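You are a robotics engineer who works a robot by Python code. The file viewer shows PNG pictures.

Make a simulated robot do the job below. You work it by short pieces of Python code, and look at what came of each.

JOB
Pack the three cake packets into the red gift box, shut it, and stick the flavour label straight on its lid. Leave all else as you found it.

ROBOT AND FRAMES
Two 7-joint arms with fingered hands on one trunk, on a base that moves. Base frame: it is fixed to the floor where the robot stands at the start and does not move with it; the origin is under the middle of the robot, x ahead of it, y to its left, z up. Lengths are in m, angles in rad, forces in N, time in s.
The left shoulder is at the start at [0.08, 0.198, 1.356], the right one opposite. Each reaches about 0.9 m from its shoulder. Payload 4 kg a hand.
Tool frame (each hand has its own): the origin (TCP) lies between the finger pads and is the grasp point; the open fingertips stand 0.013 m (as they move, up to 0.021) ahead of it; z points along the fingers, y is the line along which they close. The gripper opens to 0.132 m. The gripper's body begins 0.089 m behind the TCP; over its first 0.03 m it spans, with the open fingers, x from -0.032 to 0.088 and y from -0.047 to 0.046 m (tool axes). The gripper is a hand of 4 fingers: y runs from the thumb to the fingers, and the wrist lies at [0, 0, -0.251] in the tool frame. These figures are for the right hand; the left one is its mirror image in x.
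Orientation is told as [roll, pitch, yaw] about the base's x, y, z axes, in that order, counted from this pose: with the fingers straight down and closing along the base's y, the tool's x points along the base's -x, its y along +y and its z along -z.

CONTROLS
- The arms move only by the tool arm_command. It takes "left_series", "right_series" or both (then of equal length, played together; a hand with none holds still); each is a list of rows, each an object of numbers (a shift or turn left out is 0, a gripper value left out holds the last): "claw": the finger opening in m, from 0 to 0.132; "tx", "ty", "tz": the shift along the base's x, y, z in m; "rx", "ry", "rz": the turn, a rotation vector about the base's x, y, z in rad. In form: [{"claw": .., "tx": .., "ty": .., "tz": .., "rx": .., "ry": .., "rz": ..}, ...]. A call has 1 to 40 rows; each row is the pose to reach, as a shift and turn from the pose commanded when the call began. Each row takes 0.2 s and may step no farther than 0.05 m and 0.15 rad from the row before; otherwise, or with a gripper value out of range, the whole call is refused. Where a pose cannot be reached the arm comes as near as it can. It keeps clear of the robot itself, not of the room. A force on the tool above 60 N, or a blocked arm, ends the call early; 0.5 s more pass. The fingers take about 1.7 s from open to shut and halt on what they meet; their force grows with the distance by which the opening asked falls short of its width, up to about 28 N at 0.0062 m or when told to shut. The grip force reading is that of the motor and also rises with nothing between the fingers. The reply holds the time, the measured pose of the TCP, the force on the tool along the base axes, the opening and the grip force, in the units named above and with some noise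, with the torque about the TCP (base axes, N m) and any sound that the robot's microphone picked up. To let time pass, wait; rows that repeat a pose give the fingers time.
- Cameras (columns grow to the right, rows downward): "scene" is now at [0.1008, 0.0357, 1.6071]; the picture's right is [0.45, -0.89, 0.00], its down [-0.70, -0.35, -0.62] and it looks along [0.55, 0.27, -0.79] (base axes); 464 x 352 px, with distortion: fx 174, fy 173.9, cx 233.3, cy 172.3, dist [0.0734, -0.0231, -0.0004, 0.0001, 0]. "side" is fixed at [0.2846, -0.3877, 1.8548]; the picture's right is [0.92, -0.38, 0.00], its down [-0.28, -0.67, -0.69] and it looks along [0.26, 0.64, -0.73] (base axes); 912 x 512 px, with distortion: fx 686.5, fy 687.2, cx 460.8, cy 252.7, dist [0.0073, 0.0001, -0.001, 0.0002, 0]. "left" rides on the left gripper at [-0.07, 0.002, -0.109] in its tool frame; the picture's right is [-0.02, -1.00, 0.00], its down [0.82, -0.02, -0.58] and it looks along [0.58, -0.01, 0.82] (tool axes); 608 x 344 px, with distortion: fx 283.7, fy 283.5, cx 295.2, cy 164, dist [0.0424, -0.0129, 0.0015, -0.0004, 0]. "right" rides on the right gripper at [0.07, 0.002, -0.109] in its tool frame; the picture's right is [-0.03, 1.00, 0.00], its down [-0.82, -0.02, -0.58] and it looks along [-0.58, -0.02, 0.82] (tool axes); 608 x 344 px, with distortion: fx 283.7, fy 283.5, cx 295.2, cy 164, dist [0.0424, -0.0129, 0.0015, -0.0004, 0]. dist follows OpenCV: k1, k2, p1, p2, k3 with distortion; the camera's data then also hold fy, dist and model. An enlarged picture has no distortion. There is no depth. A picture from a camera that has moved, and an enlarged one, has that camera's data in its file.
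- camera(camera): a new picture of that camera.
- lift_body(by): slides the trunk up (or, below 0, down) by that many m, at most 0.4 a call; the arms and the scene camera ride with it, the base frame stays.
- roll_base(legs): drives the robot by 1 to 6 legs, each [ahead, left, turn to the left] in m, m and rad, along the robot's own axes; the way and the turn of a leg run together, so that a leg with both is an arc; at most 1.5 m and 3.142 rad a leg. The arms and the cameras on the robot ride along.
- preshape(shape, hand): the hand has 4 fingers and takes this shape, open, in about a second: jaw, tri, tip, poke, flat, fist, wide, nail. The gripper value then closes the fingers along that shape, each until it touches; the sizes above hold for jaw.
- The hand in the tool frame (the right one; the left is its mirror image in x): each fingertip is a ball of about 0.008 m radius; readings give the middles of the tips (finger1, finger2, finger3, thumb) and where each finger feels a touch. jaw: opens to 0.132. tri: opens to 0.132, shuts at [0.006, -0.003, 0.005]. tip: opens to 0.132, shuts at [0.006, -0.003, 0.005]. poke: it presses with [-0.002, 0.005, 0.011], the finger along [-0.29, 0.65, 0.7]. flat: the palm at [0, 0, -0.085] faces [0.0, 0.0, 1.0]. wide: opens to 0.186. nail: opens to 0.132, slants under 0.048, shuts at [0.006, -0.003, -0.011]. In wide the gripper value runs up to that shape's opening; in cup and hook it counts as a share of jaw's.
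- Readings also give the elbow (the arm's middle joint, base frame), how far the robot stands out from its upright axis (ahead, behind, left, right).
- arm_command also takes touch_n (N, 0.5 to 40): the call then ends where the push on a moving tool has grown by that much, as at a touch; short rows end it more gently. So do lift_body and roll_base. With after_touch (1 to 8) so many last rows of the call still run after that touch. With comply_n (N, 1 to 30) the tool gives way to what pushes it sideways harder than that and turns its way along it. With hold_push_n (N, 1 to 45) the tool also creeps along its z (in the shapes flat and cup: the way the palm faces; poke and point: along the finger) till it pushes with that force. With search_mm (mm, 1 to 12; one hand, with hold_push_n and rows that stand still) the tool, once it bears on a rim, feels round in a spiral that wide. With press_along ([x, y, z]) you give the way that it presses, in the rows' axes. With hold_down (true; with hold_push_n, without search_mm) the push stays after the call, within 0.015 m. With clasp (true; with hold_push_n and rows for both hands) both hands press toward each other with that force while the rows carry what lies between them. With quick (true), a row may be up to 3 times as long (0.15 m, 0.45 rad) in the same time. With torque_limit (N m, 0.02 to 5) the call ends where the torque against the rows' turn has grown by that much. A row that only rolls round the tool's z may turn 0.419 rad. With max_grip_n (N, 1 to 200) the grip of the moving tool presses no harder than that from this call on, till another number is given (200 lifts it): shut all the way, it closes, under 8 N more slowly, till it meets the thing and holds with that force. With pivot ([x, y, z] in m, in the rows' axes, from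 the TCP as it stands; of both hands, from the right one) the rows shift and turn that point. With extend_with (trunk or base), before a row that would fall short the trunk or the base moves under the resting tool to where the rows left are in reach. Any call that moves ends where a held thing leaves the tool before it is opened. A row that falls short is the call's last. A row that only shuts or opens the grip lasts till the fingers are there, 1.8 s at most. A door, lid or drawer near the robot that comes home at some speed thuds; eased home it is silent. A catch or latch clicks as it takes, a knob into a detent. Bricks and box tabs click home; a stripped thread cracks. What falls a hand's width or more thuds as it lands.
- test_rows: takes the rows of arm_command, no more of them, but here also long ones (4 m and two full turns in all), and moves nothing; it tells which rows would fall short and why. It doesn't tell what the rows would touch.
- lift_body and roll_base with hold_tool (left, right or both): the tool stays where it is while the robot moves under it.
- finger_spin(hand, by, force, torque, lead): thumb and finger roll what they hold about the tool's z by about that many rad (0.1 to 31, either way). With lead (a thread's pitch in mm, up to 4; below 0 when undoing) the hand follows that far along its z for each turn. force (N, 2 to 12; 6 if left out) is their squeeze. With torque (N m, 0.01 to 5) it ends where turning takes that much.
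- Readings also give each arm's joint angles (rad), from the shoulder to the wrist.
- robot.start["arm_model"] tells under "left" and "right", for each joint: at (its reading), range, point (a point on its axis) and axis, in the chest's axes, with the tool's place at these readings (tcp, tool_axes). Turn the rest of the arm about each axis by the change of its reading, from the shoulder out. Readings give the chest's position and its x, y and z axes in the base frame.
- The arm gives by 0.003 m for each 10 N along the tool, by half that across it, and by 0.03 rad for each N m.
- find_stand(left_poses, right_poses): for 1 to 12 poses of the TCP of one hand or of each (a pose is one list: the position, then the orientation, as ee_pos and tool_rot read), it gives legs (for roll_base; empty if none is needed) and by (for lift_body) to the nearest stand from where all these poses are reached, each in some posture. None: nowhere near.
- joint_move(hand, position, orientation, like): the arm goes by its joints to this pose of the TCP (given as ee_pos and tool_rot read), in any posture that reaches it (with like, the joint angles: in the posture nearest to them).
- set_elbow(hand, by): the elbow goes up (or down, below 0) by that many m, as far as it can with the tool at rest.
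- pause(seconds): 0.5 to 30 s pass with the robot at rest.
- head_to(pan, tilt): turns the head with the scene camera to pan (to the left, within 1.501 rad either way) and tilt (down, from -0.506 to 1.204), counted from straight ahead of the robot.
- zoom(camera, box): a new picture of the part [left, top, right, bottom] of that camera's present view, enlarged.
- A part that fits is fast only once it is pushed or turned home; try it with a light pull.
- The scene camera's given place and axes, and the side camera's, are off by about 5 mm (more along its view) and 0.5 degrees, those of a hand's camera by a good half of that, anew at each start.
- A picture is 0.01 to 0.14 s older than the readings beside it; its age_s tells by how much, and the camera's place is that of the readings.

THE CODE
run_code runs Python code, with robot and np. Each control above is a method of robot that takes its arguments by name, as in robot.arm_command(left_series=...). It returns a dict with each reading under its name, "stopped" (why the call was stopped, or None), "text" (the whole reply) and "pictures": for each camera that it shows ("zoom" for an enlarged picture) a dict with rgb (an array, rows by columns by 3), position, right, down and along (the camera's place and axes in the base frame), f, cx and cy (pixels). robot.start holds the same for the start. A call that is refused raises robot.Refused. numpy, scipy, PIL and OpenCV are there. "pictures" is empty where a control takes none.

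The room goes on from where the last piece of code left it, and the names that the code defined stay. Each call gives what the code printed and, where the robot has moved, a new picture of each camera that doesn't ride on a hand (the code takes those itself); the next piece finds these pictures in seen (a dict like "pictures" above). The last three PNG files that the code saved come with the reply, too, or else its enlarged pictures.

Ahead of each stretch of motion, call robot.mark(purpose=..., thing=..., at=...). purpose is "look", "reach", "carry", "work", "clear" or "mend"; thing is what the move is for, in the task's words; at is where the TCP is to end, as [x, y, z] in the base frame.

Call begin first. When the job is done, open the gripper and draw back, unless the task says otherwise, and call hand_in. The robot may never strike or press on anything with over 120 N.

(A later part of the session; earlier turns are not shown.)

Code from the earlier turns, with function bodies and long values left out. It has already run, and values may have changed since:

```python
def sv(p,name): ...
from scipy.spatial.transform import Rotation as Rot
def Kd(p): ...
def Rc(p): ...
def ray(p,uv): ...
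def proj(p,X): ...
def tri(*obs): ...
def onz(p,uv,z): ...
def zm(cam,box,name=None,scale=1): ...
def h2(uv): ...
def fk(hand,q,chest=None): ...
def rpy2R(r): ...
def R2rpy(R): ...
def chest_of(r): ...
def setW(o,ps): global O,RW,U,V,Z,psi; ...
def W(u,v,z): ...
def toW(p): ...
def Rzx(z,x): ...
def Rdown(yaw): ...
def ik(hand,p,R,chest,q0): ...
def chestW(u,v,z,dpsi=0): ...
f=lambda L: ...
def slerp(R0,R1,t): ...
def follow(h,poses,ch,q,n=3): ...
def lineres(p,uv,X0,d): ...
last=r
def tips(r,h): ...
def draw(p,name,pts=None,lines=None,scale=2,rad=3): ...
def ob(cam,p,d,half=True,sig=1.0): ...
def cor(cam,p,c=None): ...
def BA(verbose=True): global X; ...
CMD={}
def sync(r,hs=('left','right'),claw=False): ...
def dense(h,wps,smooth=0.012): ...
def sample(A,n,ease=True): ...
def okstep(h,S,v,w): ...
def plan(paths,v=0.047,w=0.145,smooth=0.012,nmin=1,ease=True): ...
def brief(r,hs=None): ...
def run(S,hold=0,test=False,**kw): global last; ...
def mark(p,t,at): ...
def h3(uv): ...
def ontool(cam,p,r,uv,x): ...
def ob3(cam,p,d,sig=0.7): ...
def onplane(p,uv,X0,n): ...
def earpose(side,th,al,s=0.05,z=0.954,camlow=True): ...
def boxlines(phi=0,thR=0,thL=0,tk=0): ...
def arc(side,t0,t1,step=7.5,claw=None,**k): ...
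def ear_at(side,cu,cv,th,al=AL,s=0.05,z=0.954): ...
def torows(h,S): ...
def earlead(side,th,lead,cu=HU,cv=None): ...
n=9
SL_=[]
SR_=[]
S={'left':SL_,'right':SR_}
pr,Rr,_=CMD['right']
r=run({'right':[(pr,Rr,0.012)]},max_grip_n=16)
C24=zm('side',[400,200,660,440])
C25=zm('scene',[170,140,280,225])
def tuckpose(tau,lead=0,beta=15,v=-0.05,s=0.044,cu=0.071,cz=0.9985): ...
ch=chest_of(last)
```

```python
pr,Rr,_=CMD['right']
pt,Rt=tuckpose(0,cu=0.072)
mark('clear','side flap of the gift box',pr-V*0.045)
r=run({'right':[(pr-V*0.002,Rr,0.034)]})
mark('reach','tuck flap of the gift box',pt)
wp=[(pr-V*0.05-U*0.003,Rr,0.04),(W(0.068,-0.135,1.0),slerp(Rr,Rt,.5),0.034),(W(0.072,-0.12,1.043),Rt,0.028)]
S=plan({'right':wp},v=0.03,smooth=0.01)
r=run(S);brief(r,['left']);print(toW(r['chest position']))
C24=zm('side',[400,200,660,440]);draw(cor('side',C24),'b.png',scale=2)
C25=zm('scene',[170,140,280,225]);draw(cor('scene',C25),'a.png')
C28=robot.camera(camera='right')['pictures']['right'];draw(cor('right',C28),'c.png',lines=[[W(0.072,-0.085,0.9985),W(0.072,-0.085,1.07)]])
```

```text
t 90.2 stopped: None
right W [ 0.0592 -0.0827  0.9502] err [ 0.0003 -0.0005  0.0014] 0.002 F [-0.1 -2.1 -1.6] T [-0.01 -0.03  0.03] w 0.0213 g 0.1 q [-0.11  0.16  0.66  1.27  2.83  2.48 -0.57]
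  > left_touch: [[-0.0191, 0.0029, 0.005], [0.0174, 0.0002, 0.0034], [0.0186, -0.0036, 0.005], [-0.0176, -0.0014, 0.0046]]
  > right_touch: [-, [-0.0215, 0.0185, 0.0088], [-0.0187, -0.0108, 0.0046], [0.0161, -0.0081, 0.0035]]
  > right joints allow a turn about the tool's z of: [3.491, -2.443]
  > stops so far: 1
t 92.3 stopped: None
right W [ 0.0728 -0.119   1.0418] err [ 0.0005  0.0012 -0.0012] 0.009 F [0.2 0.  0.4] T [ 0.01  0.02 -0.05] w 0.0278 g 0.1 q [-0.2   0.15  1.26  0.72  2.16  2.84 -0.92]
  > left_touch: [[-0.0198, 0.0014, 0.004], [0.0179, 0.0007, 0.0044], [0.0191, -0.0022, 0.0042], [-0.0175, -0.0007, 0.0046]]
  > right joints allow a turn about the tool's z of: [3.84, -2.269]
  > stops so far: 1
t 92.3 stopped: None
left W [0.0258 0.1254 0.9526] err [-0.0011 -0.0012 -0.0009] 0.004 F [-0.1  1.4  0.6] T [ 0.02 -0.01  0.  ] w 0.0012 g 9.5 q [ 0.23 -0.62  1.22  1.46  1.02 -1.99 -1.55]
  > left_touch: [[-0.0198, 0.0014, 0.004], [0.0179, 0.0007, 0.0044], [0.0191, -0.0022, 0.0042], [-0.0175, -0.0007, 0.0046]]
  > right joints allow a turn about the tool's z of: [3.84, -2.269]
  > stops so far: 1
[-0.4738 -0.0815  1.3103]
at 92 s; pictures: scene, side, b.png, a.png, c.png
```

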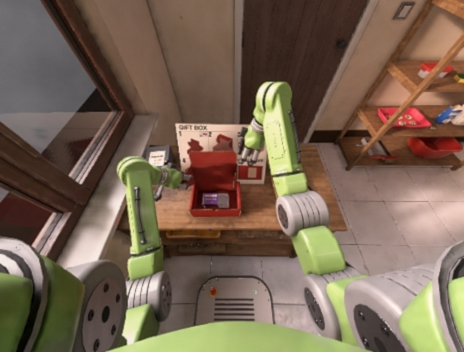

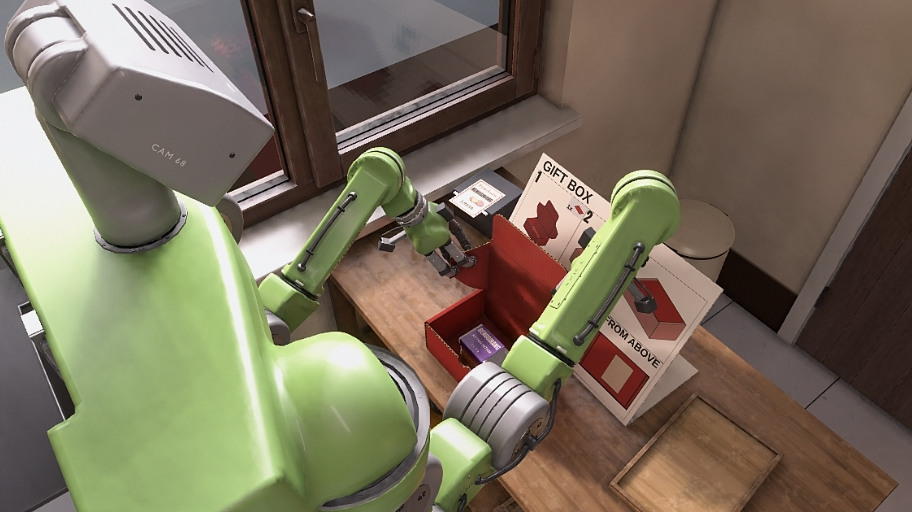

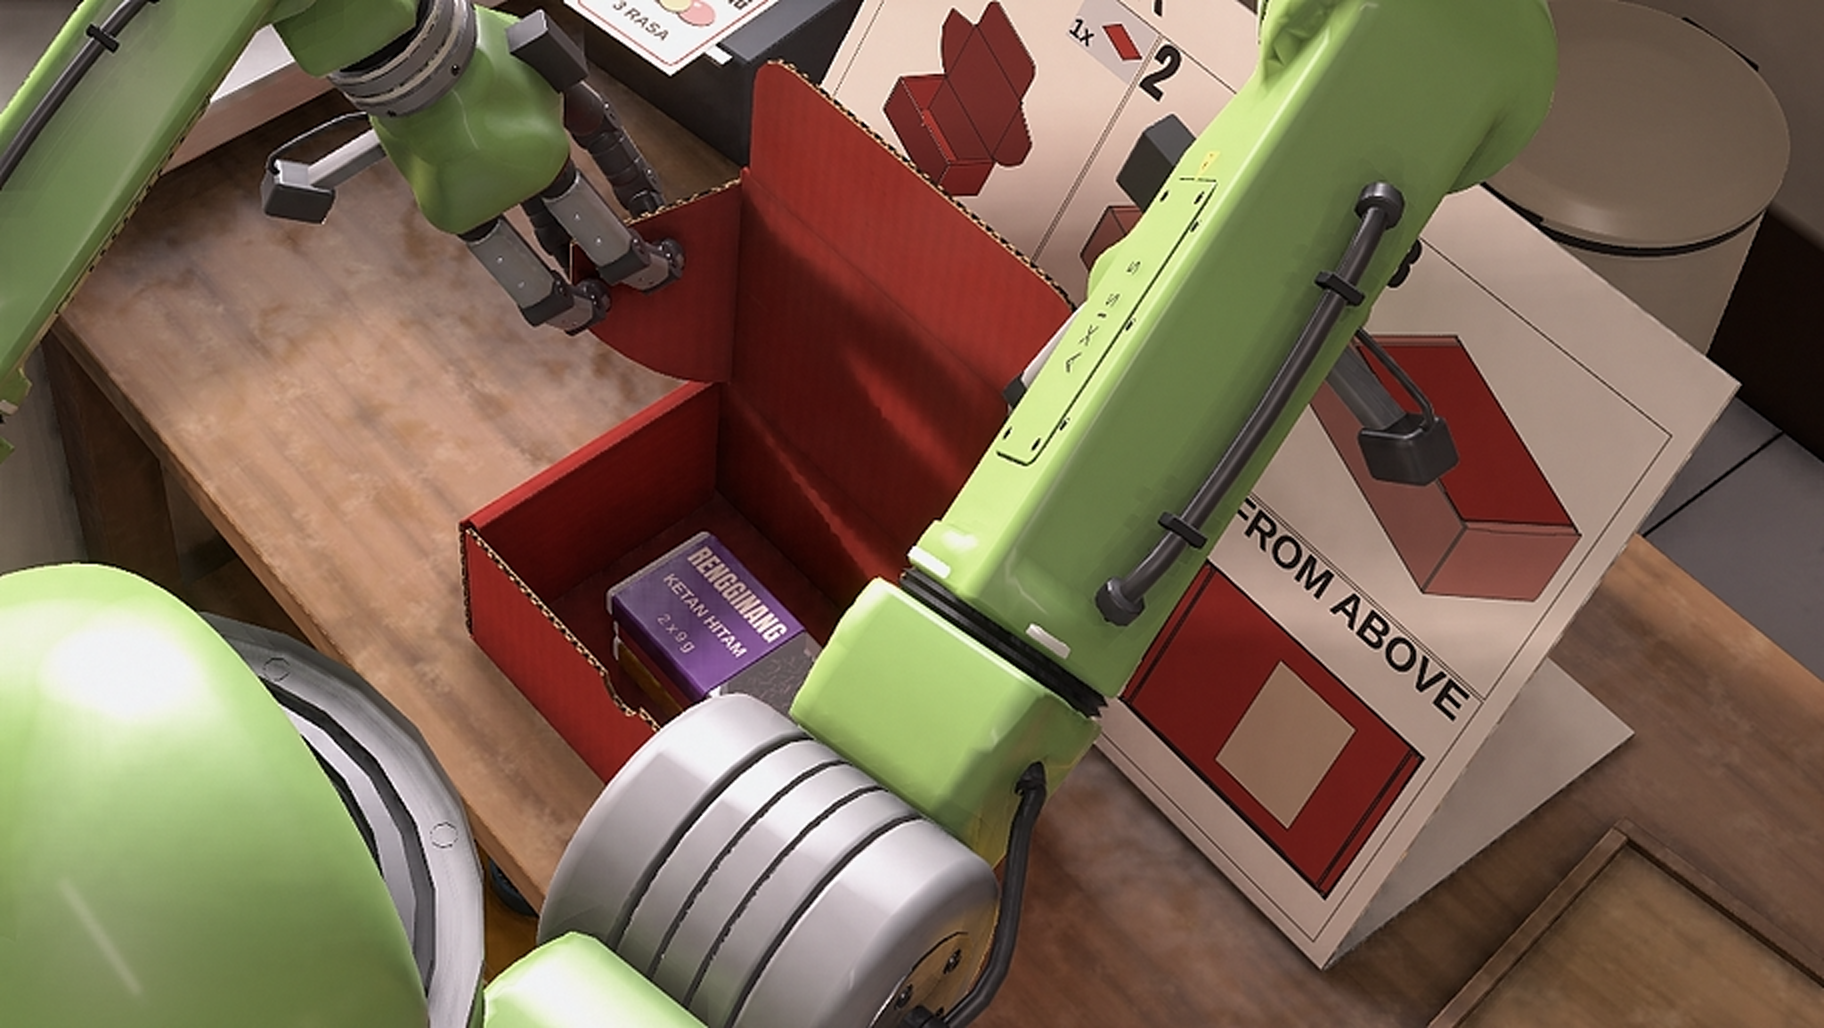

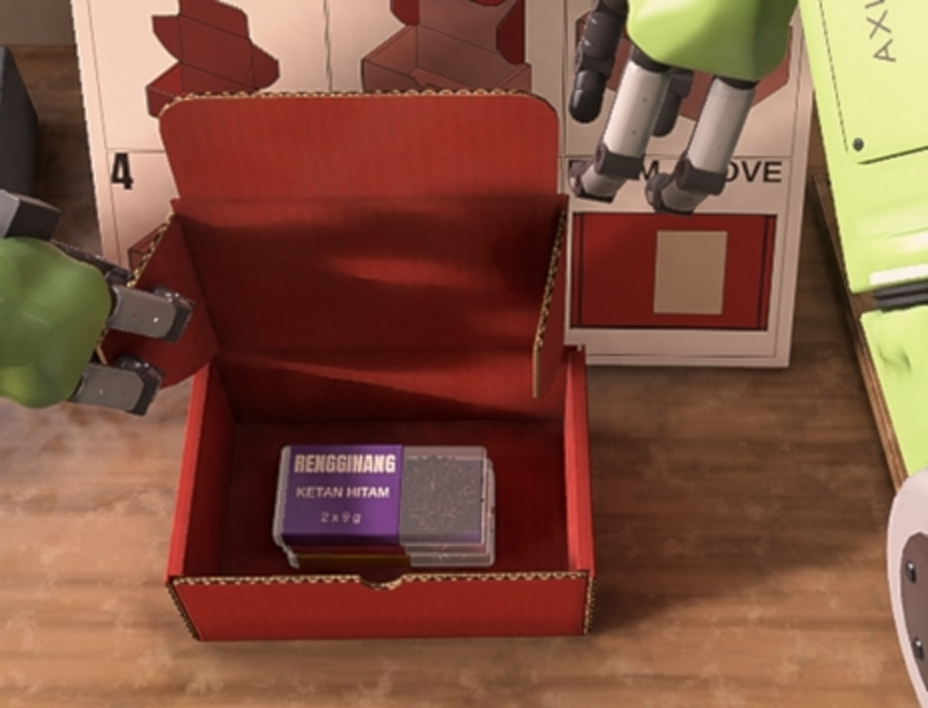

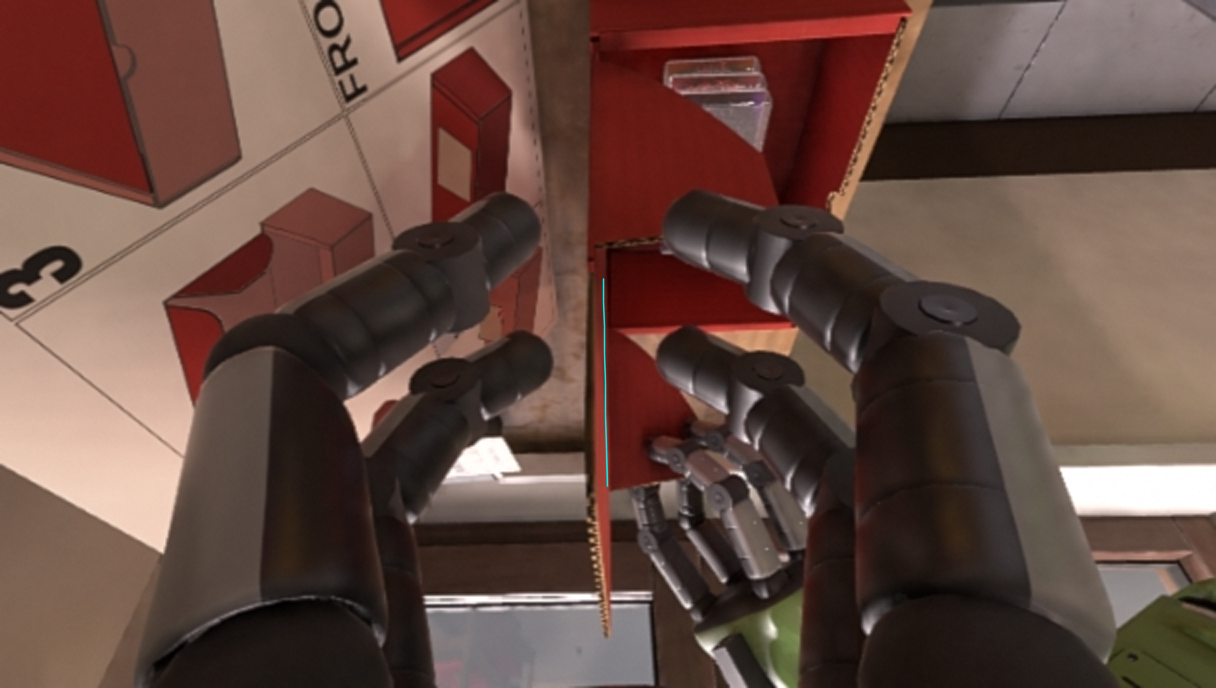

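```python
s_,r_,d_=cor('scene',C25),cor('right',C28),cor('side',C24)
for n,a,b in [('ear2',(536,396),(765,155)),('lidR',(567,196),(594,262)),('FRtop',(593,571),(911,12))]:
    Pp,e=tri((s_,h2(a)),(r_,h2(b)));print(n,toW(Pp),e)
for n,a,b in [('FLtop',(167,578),(460,523)),('lidL',(170,201),(743,168))]:
    Pp,e=tri((s_,h2(a)),(d_,h2(b)));print(n,toW(Pp),e)
print('tuck',toW(onplane(r_,h2((591,500)),W(0,-0.088,0),V)),toW(onplane(r_,h2((592,400)),W(0,-0.088,0),V)))
for n,uv,x in [('dip',(725,222),.027),('dipout',(770,226),.027),('pip',(873,298),.028),('pipout',(940,318),.028)]: print(n,ontool('right',C28,last,h2(uv),x))
def clear(th,al,s,lead=4):
    t=np.radians(th);a=np.radians(al);l=np.radians(lead);out=[]
    for y,z,r in [(0.0085,0.003,0.009),(0.026,-0.008,0.0105),(0.040,-0.037,0.0115),(0.036,-0.085,0.012)]:
        ds=-z*np.sin(a)-0.018*np.cos(a);S_=s+ds*np.cos(l)-y*np.sin(l);N_=y*np.cos(l)+ds*np.sin(l)
        out.append(S_*np.sin(t)+N_*np.cos(t)-r-0.0015)
    return np.round(out,4)
for al,s in [(32,0.05),(32,0.056),(42,0.056),(48,0.058)]:
    print(al,s,[ (th,clear(th,al,s).min()) for th in (123,130,135,140)])
```

```text
ear2 [ 0.0045 -0.0782  0.9245] [0.001, 0.001]
lidR [ 0.0748 -0.0928  0.9993] [0.0003, 0.0003]
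FRtop [-0.0635 -0.107   0.8649] [0.0004, 0.0004]
FLtop [-0.0686  0.1111  0.8643] [0.0012, 0.0012]
lidL [0.074  0.1033 0.9961] [0.0003, 0.0003]
tuck [ 0.0758 -0.088   1.0748] [ 0.0755 -0.088   1.0471]
dip [ 0.027   0.0236 -0.0127]
dipout [ 0.027   0.0313 -0.0149]
pip [ 0.028   0.0389 -0.0412]
pipout [ 0.028   0.0456 -0.0465]
32 0.05 [(123, np.float64(0.0055)), (130, np.float64(0.0003)), (135, np.float64(-0.005)), (140, np.float64(-0.0107))]
32 0.056 [(123, np.float64(0.0105)), (130, np.float64(0.0049)), (135, np.float64(-0.0007)), (140, np.float64(-0.0068))]
42 0.056 [(123, np.float64(0.0129)), (130, np.float64(0.0071)), (135, np.float64(0.0027)), (140, np.float64(-0.0027))]
48 0.058 [(123, np.float64(0.0161)), (130, np.float64(0.01)), (135, np.float64(0.0054)), (140, np.float64(0.0007))]
at 92 s; pictures: none, as the robot has not moved
```

```python
mark('reach','tuck flap of the gift box',tuckpose(0,v=-0.06,cu=0.0755)[0])
r=robot.lift_body(by=0.04,hold_tool='both');last=r;brief(r);print(toW(r['chest position']))
r=robot.roll_base(legs=[[-0.07,0,0]],hold_tool='both');last=r;brief(r);print(toW(r['chest position']))
C28=robot.camera(camera='right')['pictures']['right'];draw(cor('right',C28),'c.png',lines=[[W(0.0755,-0.088,0.9985),W(0.0755,-0.088,1.07)]])
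C25=zm('scene',[170,130,280,215]);draw(cor('scene',C25),'a.png',lines=boxlines(thR=101,thL=55))
```

```text
t 94.6 stopped: None
left W [0.0256 0.1249 0.9523] err [-0.0012 -0.0017 -0.0012] 0.002 F [-1.5  0.4  1.1] T [ 0.04 -0.04  0.  ] w 0.0012 g 9.8 q [ 0.23 -0.66  1.24  1.41  0.97 -1.89 -1.62]
right W [ 0.0724 -0.1203  1.0417] err [ 0.0004 -0.0002 -0.0013] 0.009 F [-0.7  0.3 -0.2] T [-0.   -0.01 -0.01] w 0.0284 g 0.0 q [-0.2   0.14  1.2   0.78  2.22  2.77 -0.86]
  > left_touch: [[-0.0184, 0.0016, 0.0046], [0.0186, 0.0012, 0.0036], [0.0187, -0.0022, 0.0047], [-0.0178, -0.0013, 0.005]]
  > right hand out of reach, approached as far as the arm can: row 1
  > stops so far: 1
[-0.4742 -0.082   1.3286]
t 96.8 stopped: None
left W [0.0259 0.1252 0.9524] err [-0.0009 -0.0013 -0.0011] 0.004 F [-0.9  0.1  3.4] T [ 0.02  0.03 -0.05] w 0.0012 g 10.2 q [ 0.19 -0.37  1.18  1.16  0.93 -1.85 -1.61]
right W [ 0.073  -0.1198  1.0412] err [ 0.0009  0.0005 -0.0018] 0.011 F [-0.7 -1.4  0.1] T [-0.02  0.01  0.03] w 0.0285 g 0.1 q [-0.17  0.52  0.83  0.69  2.37  2.59 -0.76]
  > left_touch: [[-0.0182, 0.0025, 0.0035], [0.0184, 0.0019, 0.0028], [0.0173, -0.0013, 0.0041], [-0.0174, -0.0017, 0.0031]]
  > stops so far: 1
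[-0.5442 -0.0806  1.3293]
at 97 s; pictures: scene, side, c.png, a.png
```

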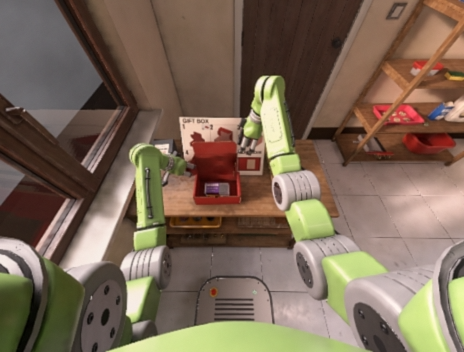

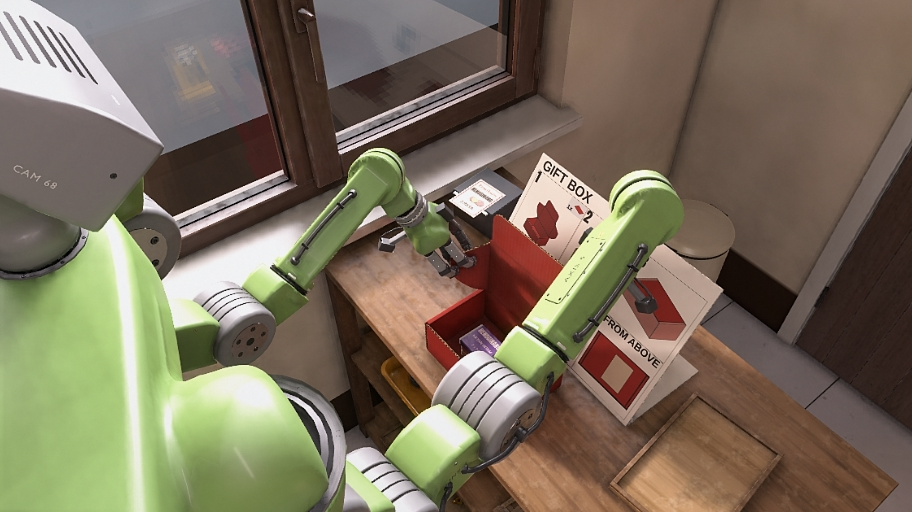

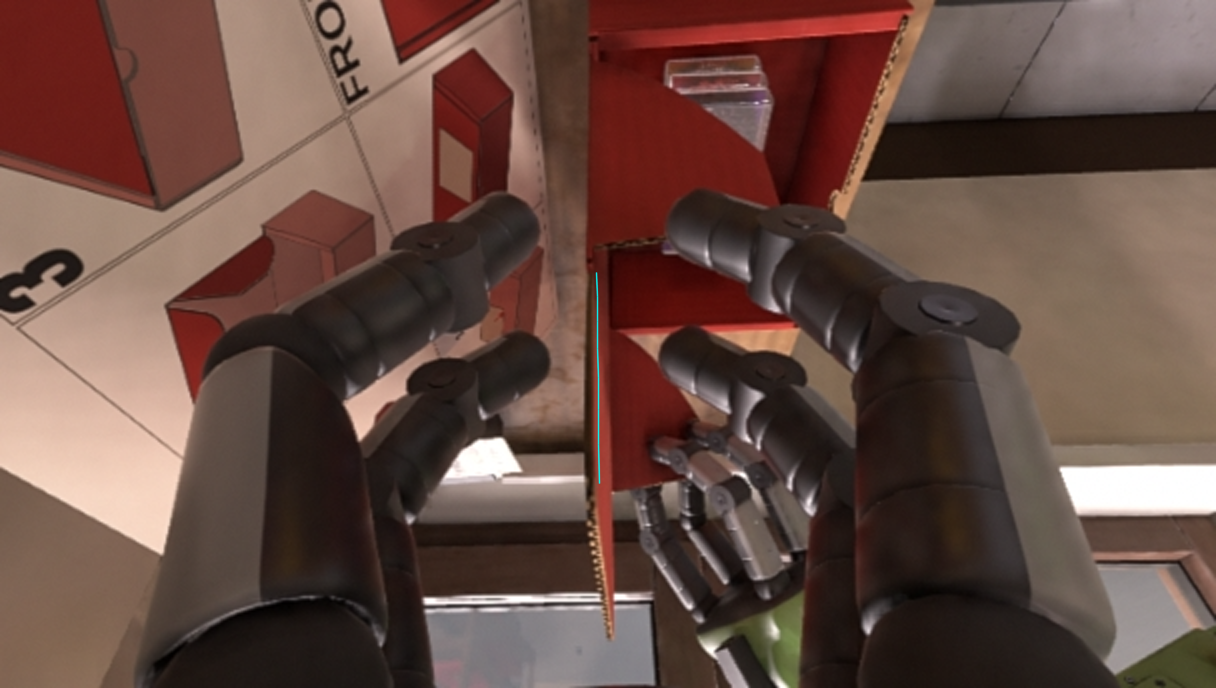

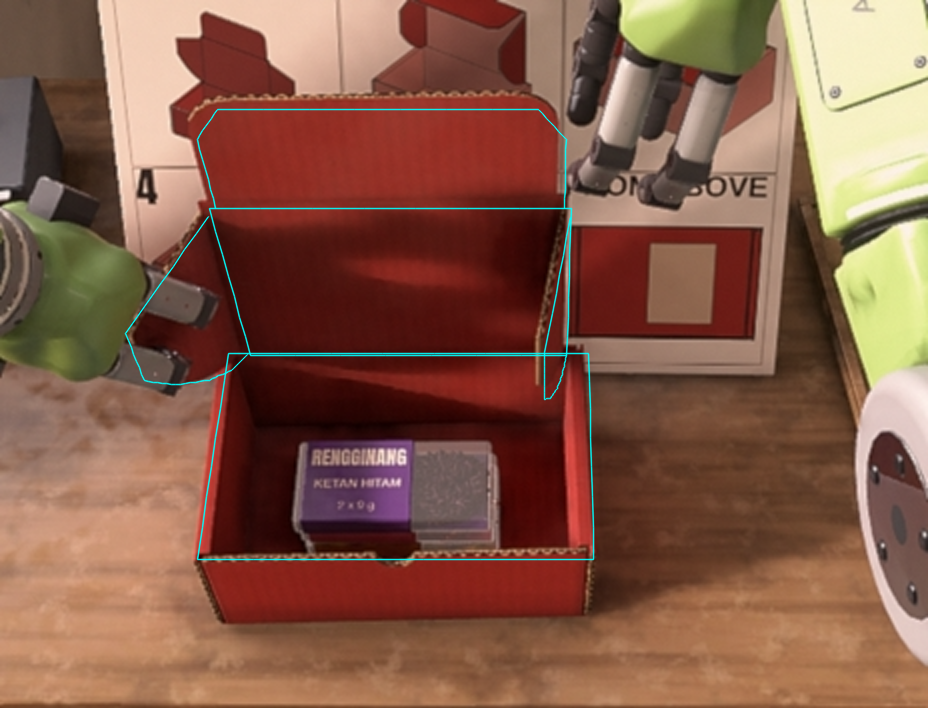

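```python
sync(last)
pt,Rt=tuckpose(0,v=-0.06,cu=0.0755)
S=plan({'right':[(pt-V*0.02,Rt,0.02),(pt,Rt,0.012)]},v=0.025,smooth=0.005);S['right'].append((pt,Rt,0.0))
r=run(S,max_grip_n=24)
def earL(th,lead,al=40,s=0.055,cu=0.072,cv=0.1005,c=0.0):
    return ear_at('left',cu,cv,th,al,s)[0],ear_at('left',cu,cv,th+lead,al,s)[1],c
pl,Rl,_=CMD['left']
mark('work','side flap of the gift box',earL(133,4)[0])
S={'left':[(pl,Rl,0.01),earL(62,0,36,0.054,c=0.01),earL(62,0,c=0.01),earL(62,0)]}
r=run(S,max_grip_n=14)
S={'left':[earL(t,4) for t in np.linspace(62,133,11)[1:]]}
S['left'][0]=earL(67.5,2)
run(S,test=True)
draw(robot.camera(camera='left')['pictures']['left'],'a.png')
```

```text
t 99.4 stopped: None
right W [ 0.075  -0.0596  1.0436] err [-0.0005  0.0002  0.0011] 0.003 F [ 0.7  1.3 -2. ] T [ 0.03  0.01 -0.02] w 0.007 g 24.2 q [-0.28  0.62  0.7   0.7   2.42  2.52 -0.61]
  > left_touch: [[-0.0182, 0.0021, 0.0051], [0.0182, 0.0025, 0.0047], [0.0183, -0.0009, 0.0038], [-0.0185, -0.0013, 0.004]]
  > right_touch: [[0.0178, -0.0003, 0.0032], [-0.0191, 0.0013, 0.0025], [-0.018, -0.0024, 0.0028], [0.0192, -0.0038, 0.0033]]
  > right joints allow a turn about the tool's z of: [3.84, -2.618]
  > stops so far: 1
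t 102.2 stopped: None
left W [0.0228 0.1254 0.9536] err [-0.0004 -0.001  -0.0004] 0.004 F [-0.3  0.1 -0.1] T [0.01 0.03 0.02] w 0.0055 g 13.5 q [ 0.25 -0.46  1.13  1.28  0.97 -1.69 -1.74]
  > left_touch: [[-0.0177, -0.002, 0.0038], [0.0187, 0.001, 0.0046], [0.0175, -0.0024, 0.0042], [-0.0191, -0.0049, 0.0039]]
  > right_touch: [[0.0177, -0.0001, 0.0027], [-0.0189, 0.0016, 0.0033], [-0.0183, -0.0022, 0.0034], [0.0193, -0.0022, 0.0026]]
  > left joints allow a turn about the tool's z of: [1.396, -3.491]
  > stops so far: 1
10 rows; every row is in reach
left fingertips at the last pose, as now bent (base frame): [[0.622, 0.311, 0.94], [0.638, 0.336, 0.962], [0.626, 0.341, 0.962], [0.61, 0.318, 0.939]]
at 102 s; pictures: scene, side, a.png
```

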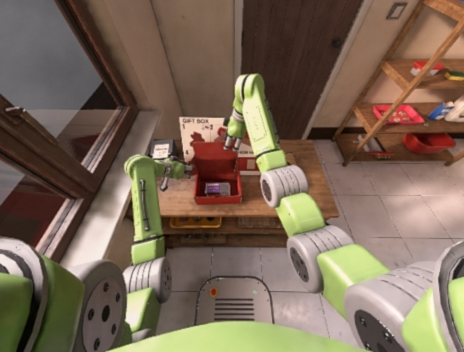

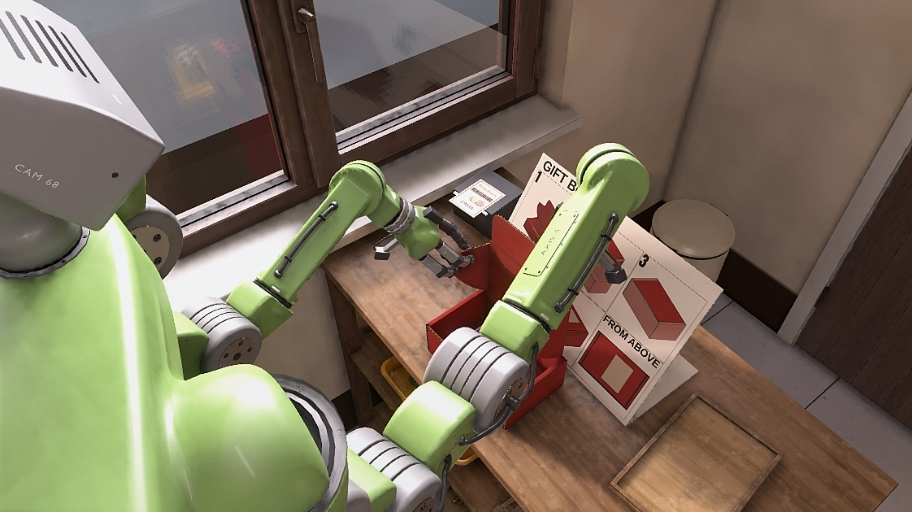

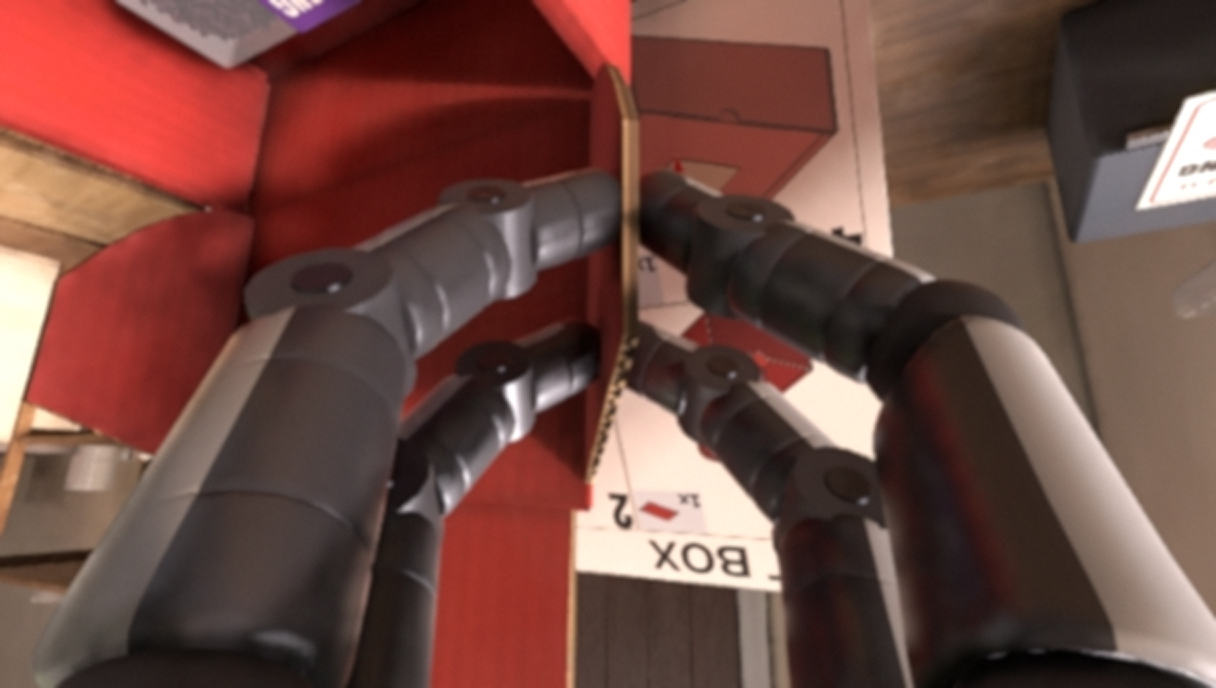

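```python
S={'left':[earL(t+2*k,6*k) for t,k in zip(np.linspace(62,133,12)[1:],np.minimum(1,np.arange(1,12)/6))]}
r=run(S);brief(r,['right'])
C29=robot.camera(camera='left')['pictures']['left'];draw(C29,'a.png')
C24=zm('side',[400,200,660,440]);draw(cor('side',C24),'b.png',scale=1)
C28=robot.camera(camera='right')['pictures']['right'];draw(cor('right',C28),'c.png')
```

```text
t 105.5 stopped: None
left W [0.033  0.062  0.9533] err [-0.0002  0.0003 -0.0007] 0.007 F [-1.  -1.8 -0.8] T [ 0.1  -0.03 -0.12] w 0.0055 g 14.5 q [-0.43 -0.16  1.12  0.9  -0.02 -2.    0.28]
  > left_touch: [[-0.0179, -0.0018, 0.0025], [0.0193, 0.0015, 0.0049], [0.0177, -0.0017, 0.0041], [-0.0189, -0.0056, 0.004]]
  > right_touch: [[0.0187, 0.0003, 0.003], [-0.0196, 0.001, 0.0021], [-0.018, -0.0015, 0.0029], [0.0199, -0.0029, 0.0031]]
  > left joints allow a turn about the tool's z of: [3.142, -2.618]
  > stops so far: 1
t 105.5 stopped: None
right W [ 0.0749 -0.0612  1.0429] err [-0.0002 -0.0013  0.0004] 0.004 F [ 0.8  2.2 -1. ] T [ 0.02 -0.05 -0.03] w 0.0069 g 24.6 q [-0.28  0.62  0.7   0.7   2.42  2.52 -0.61]
  > left_touch: [[-0.0179, -0.0018, 0.0025], [0.0193, 0.0015, 0.0049], [0.0177, -0.0017, 0.0041], [-0.0189, -0.0056, 0.004]]
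  > right_touch: [[0.0187, 0.0003, 0.003], [-0.0196, 0.001, 0.0021], [-0.018, -0.0015, 0.0029], [0.0199, -0.0029, 0.0031]]
  > left joints allow a turn about the tool's z of: [3.142, -2.618]
  > stops so far: 1
at 106 s; pictures: scene, side, a.png, b.png, c.png
```

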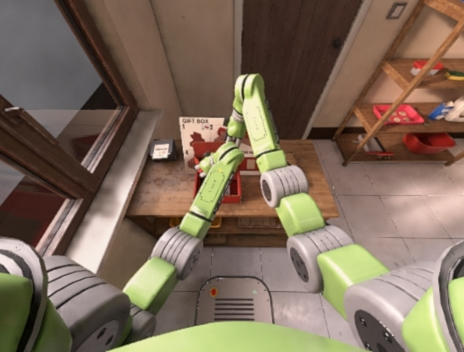

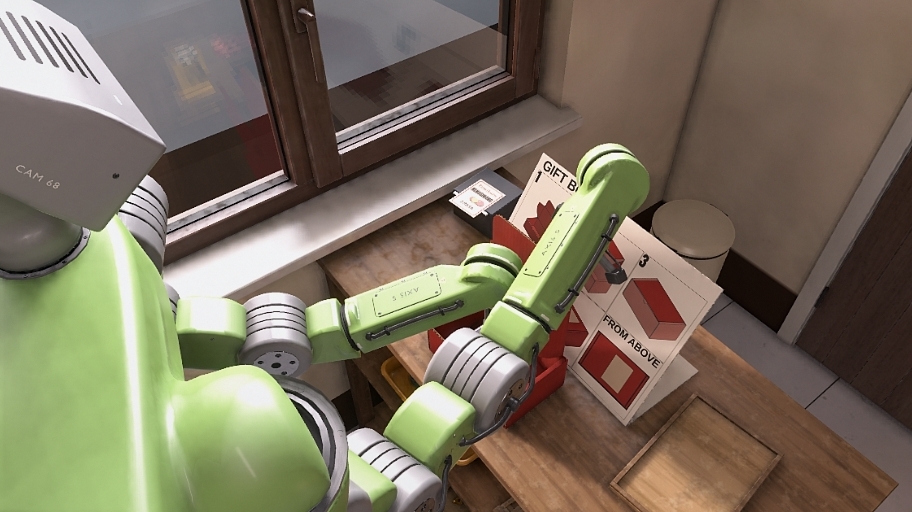

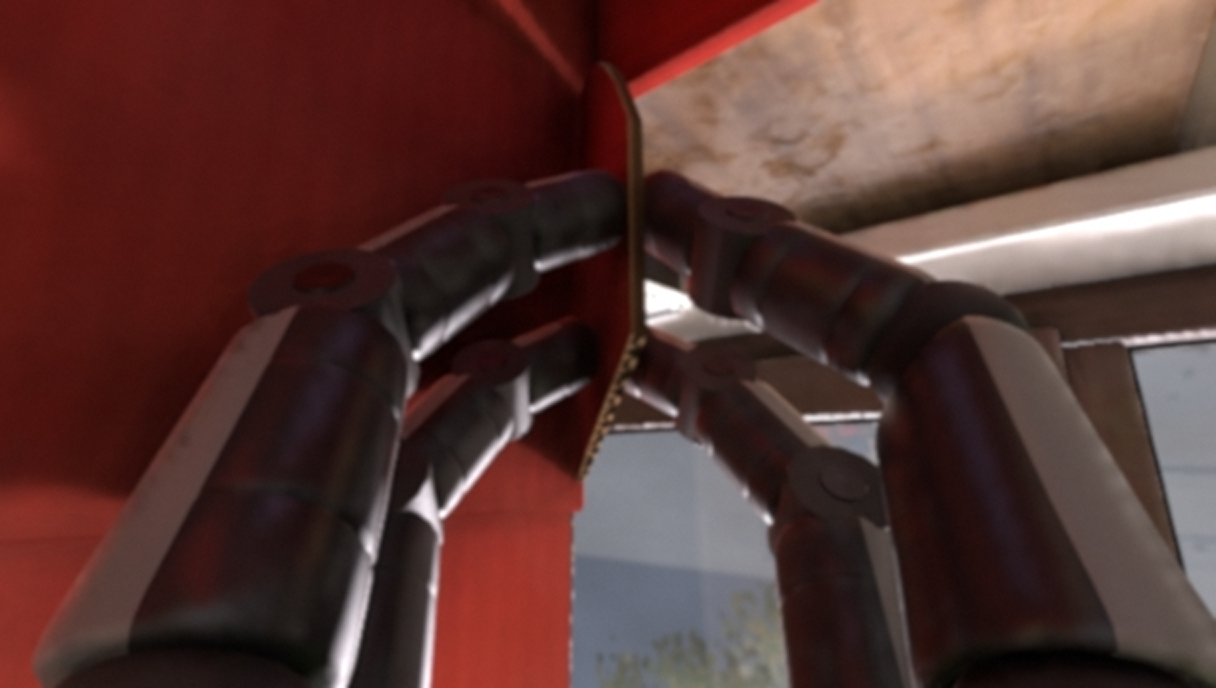

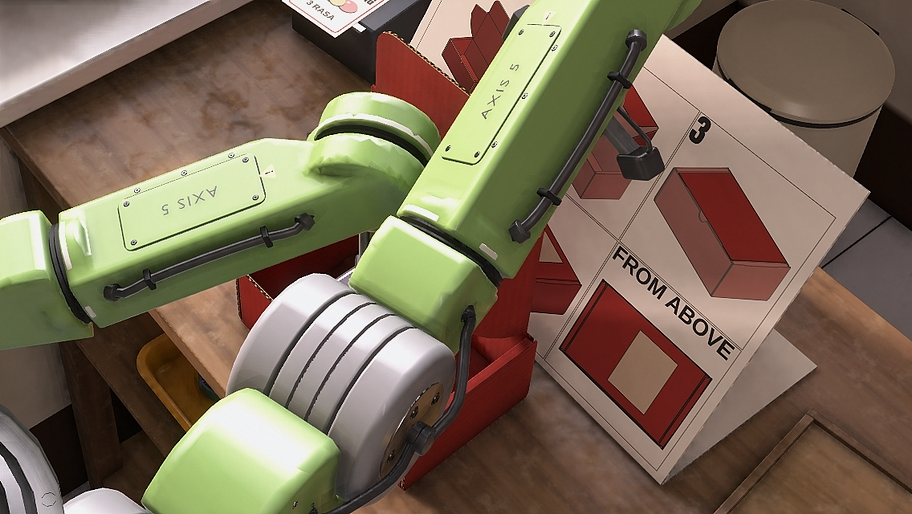

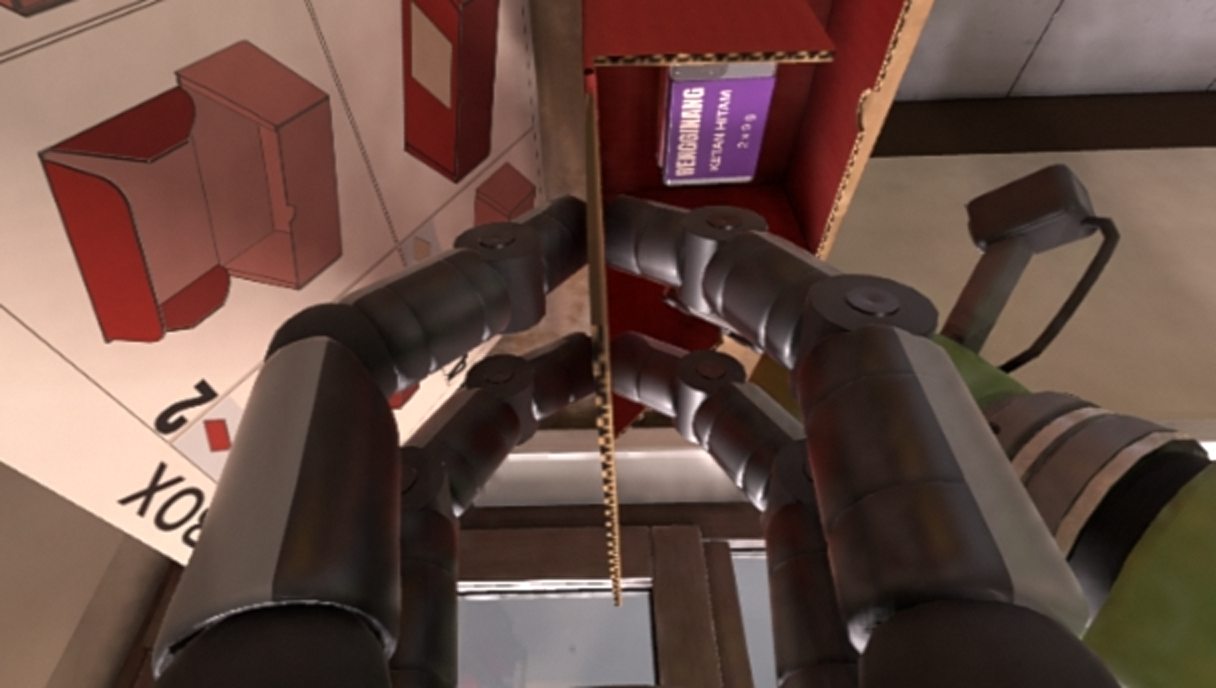

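```python
S={'left':[earL(138,6)]+[earL(t,l,c=c) for t,l,c in [(138,6,0),(132,5,0),(125,4,0.0),(118,3,0.008),(111,2,0.016),(104,1,0.024),(98,0,0.03),(94,0,0.03)]]}
r=run(S);brief(r,['right'])
C29=robot.camera(camera='left')['pictures']['left'];draw(C29,'a.png')
C25=zm('scene',[170,130,280,215]);draw(cor('scene',C25),'b.png')
C28=robot.camera(camera='right')['pictures']['right'];draw(cor('right',C28),'c.png')
```

```text
t 107.8 stopped: None
left W [0.0185 0.0965 0.9528] err [ 0.0013  0.0001 -0.0012] 0.004 F [-0.2 -0.1 -0.5] T [ 0.03 -0.03 -0.01] w 0.0314 g 0.1 q [-0.09 -0.61  1.18  1.37  0.33 -1.49 -0.98]
  > right_touch: [[0.018, 0.0003, 0.0029], [-0.0184, 0.0012, 0.0024], [-0.0175, -0.0025, 0.0028], [0.0196, -0.0032, 0.0036]]
  > left joints allow a turn about the tool's z of: [2.094, -4.014]
  > stops so far: 1
t 107.8 stopped: None
right W [ 0.0748 -0.0611  1.0433] err [-0.0003 -0.0013  0.0008] 0.004 F [ 0.7 -0.1  0.1] T [ 0.02 -0.03 -0.01] w 0.0068 g 23.7 q [-0.28  0.62  0.7   0.7   2.42  2.52 -0.61]
  > right_touch: [[0.018, 0.0003, 0.0029], [-0.0184, 0.0012, 0.0024], [-0.0175, -0.0025, 0.0028], [0.0196, -0.0032, 0.0036]]
  > left joints allow a turn about the tool's z of: [2.094, -4.014]
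  > stops so far: 1
at 108 s; pictures: scene, side, a.png, b.png, c.png
```

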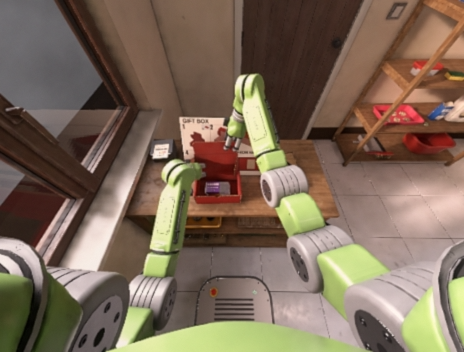

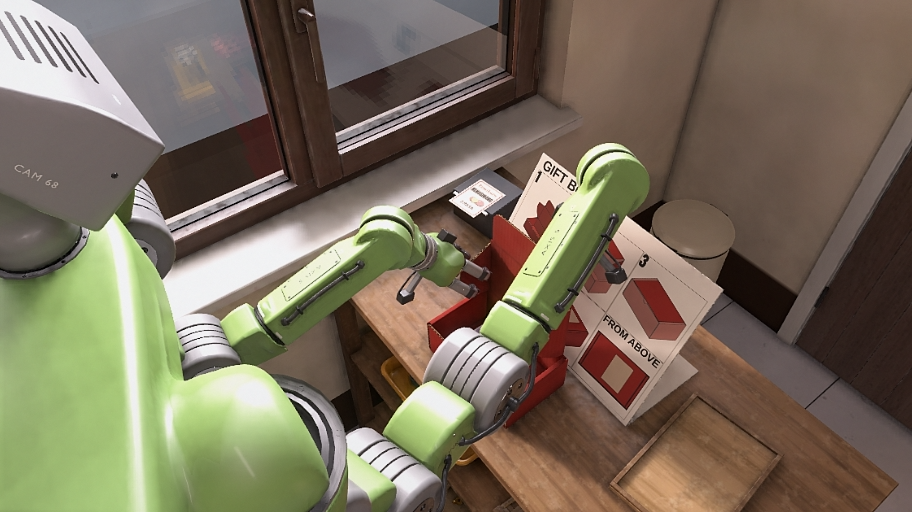

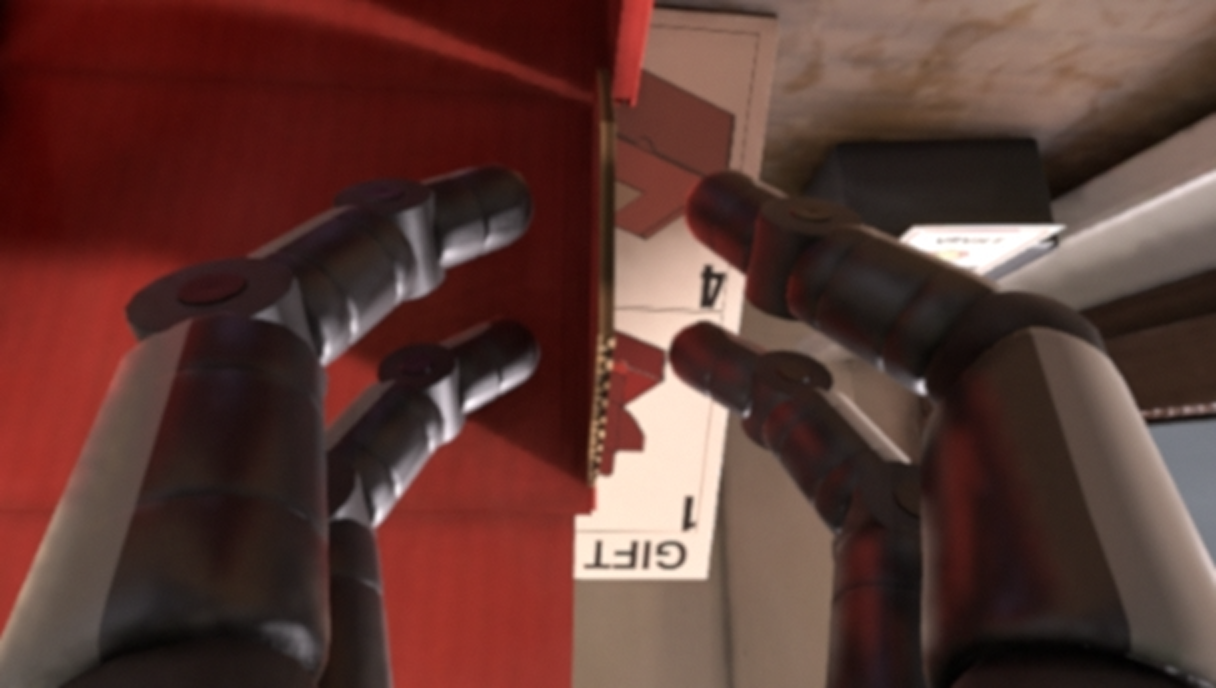

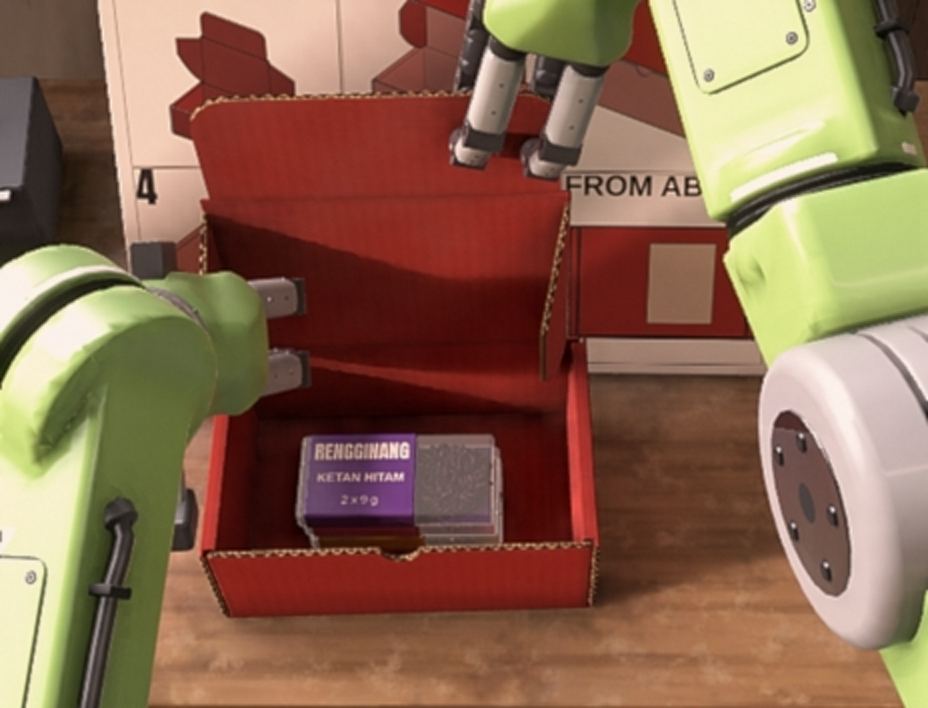

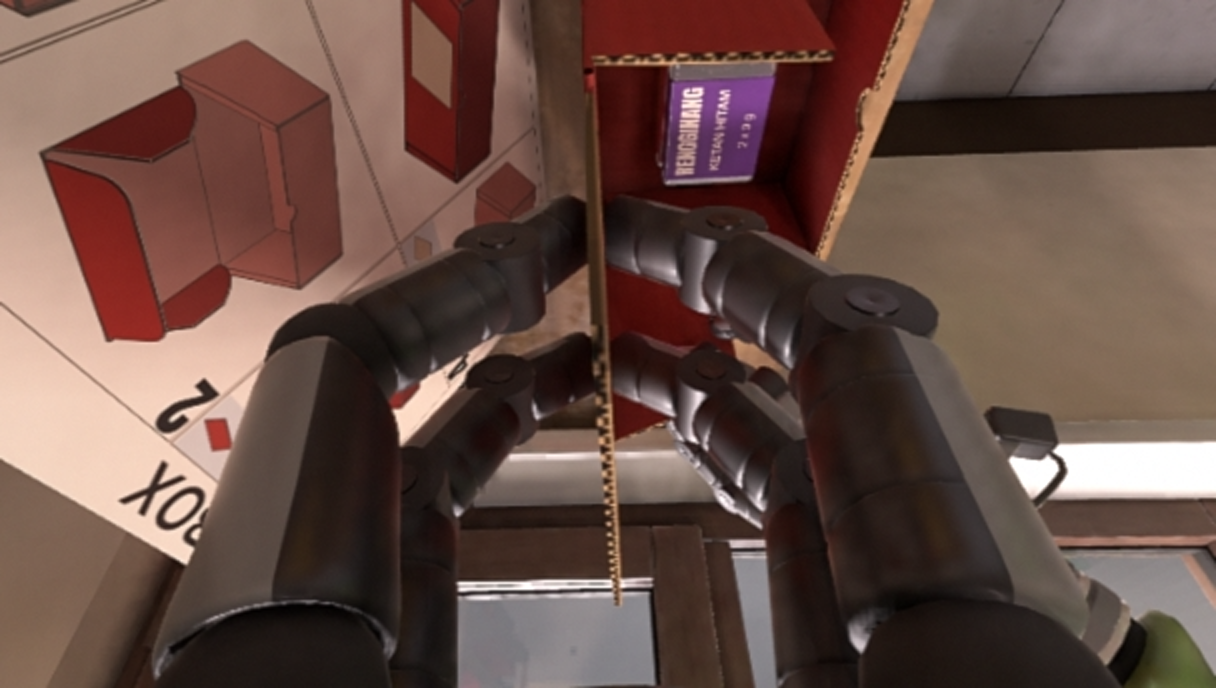

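```python
sync(last,['left'])
pl,Rl,_=CMD['left']
Rh=Rot.from_euler('z',np.radians(2)).as_matrix()@earpose('left',0,45)[1]
hold=W(0.002,0.116,0.829)
mark('reach','red gift box',hold)
wp=[(pl-Rl[:,2]*0.055,Rl,0.034),(W(-0.02,0.15,0.99),earpose('left',55,42)[1],0.07),(W(-0.005,0.20,0.915),Rh,0.13)]
S=plan({'left':wp},smooth=0.014)
run({'left':S['left']+[(hold-Rh[:,2]*0.04,Rh,0.13),(hold,Rh,0.13)]},test=True)
r=run(S)
r=robot.preshape(shape='wide',hand='left');last=r;print(r['left_width'],r['left_fingertips']);CMD['left'][2]=0.186
C29=robot.camera(camera='left')['pictures']['left'];draw(cor('left',C29),'a.png')
C25=zm('scene',[170,130,280,215]);draw(cor('scene',C25),'b.png')
C24=zm('side',[400,200,660,440]);draw(cor('side',C24),'c.png',scale=2)
```

```text
16 rows; every row is in reach
left fingertips at the last pose, as now bent (base frame): [[0.556, 0.369, 0.814], [0.564, 0.345, 0.839], [0.608, 0.358, 0.839], [0.601, 0.383, 0.814]]
t 109.3 stopped: stopped in row 5 (left hand): the arm was blocked (arm near the robot's body); the commanded pose is now the measured one
left W [-0.0189  0.1109  0.9948] err [ 0.009  -0.0898  0.0798] 1.423 F [0.3 0.1 0.9] T [ 0.01  0.01 -0.03] w 0.0577 g 0.1 q [ 0.05 -0.75  1.25  1.57  0.6  -1.64 -1.22]
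  > right_touch: [[0.0183, 0.0001, 0.0031], [-0.0194, 0.0011, 0.0028], [-0.0185, -0.0023, 0.0029], [0.0192, -0.0023, 0.0031]]
  > left joints allow a turn about the tool's z of: [1.92, -4.189]
  > stops so far: 2
  > stopped in row 5 (left hand): the arm was blocked (arm near the robot's body); the commanded pose is now the measured one
0.1743 [[-0.0181, 0.1016, -0.0121], [0.0178, 0.1007, -0.0121], [0.0177, -0.1017, -0.0123], [-0.0181, -0.1003, -0.0122]]
at 110 s; pictures: scene, side, a.png, b.png, c.png
```

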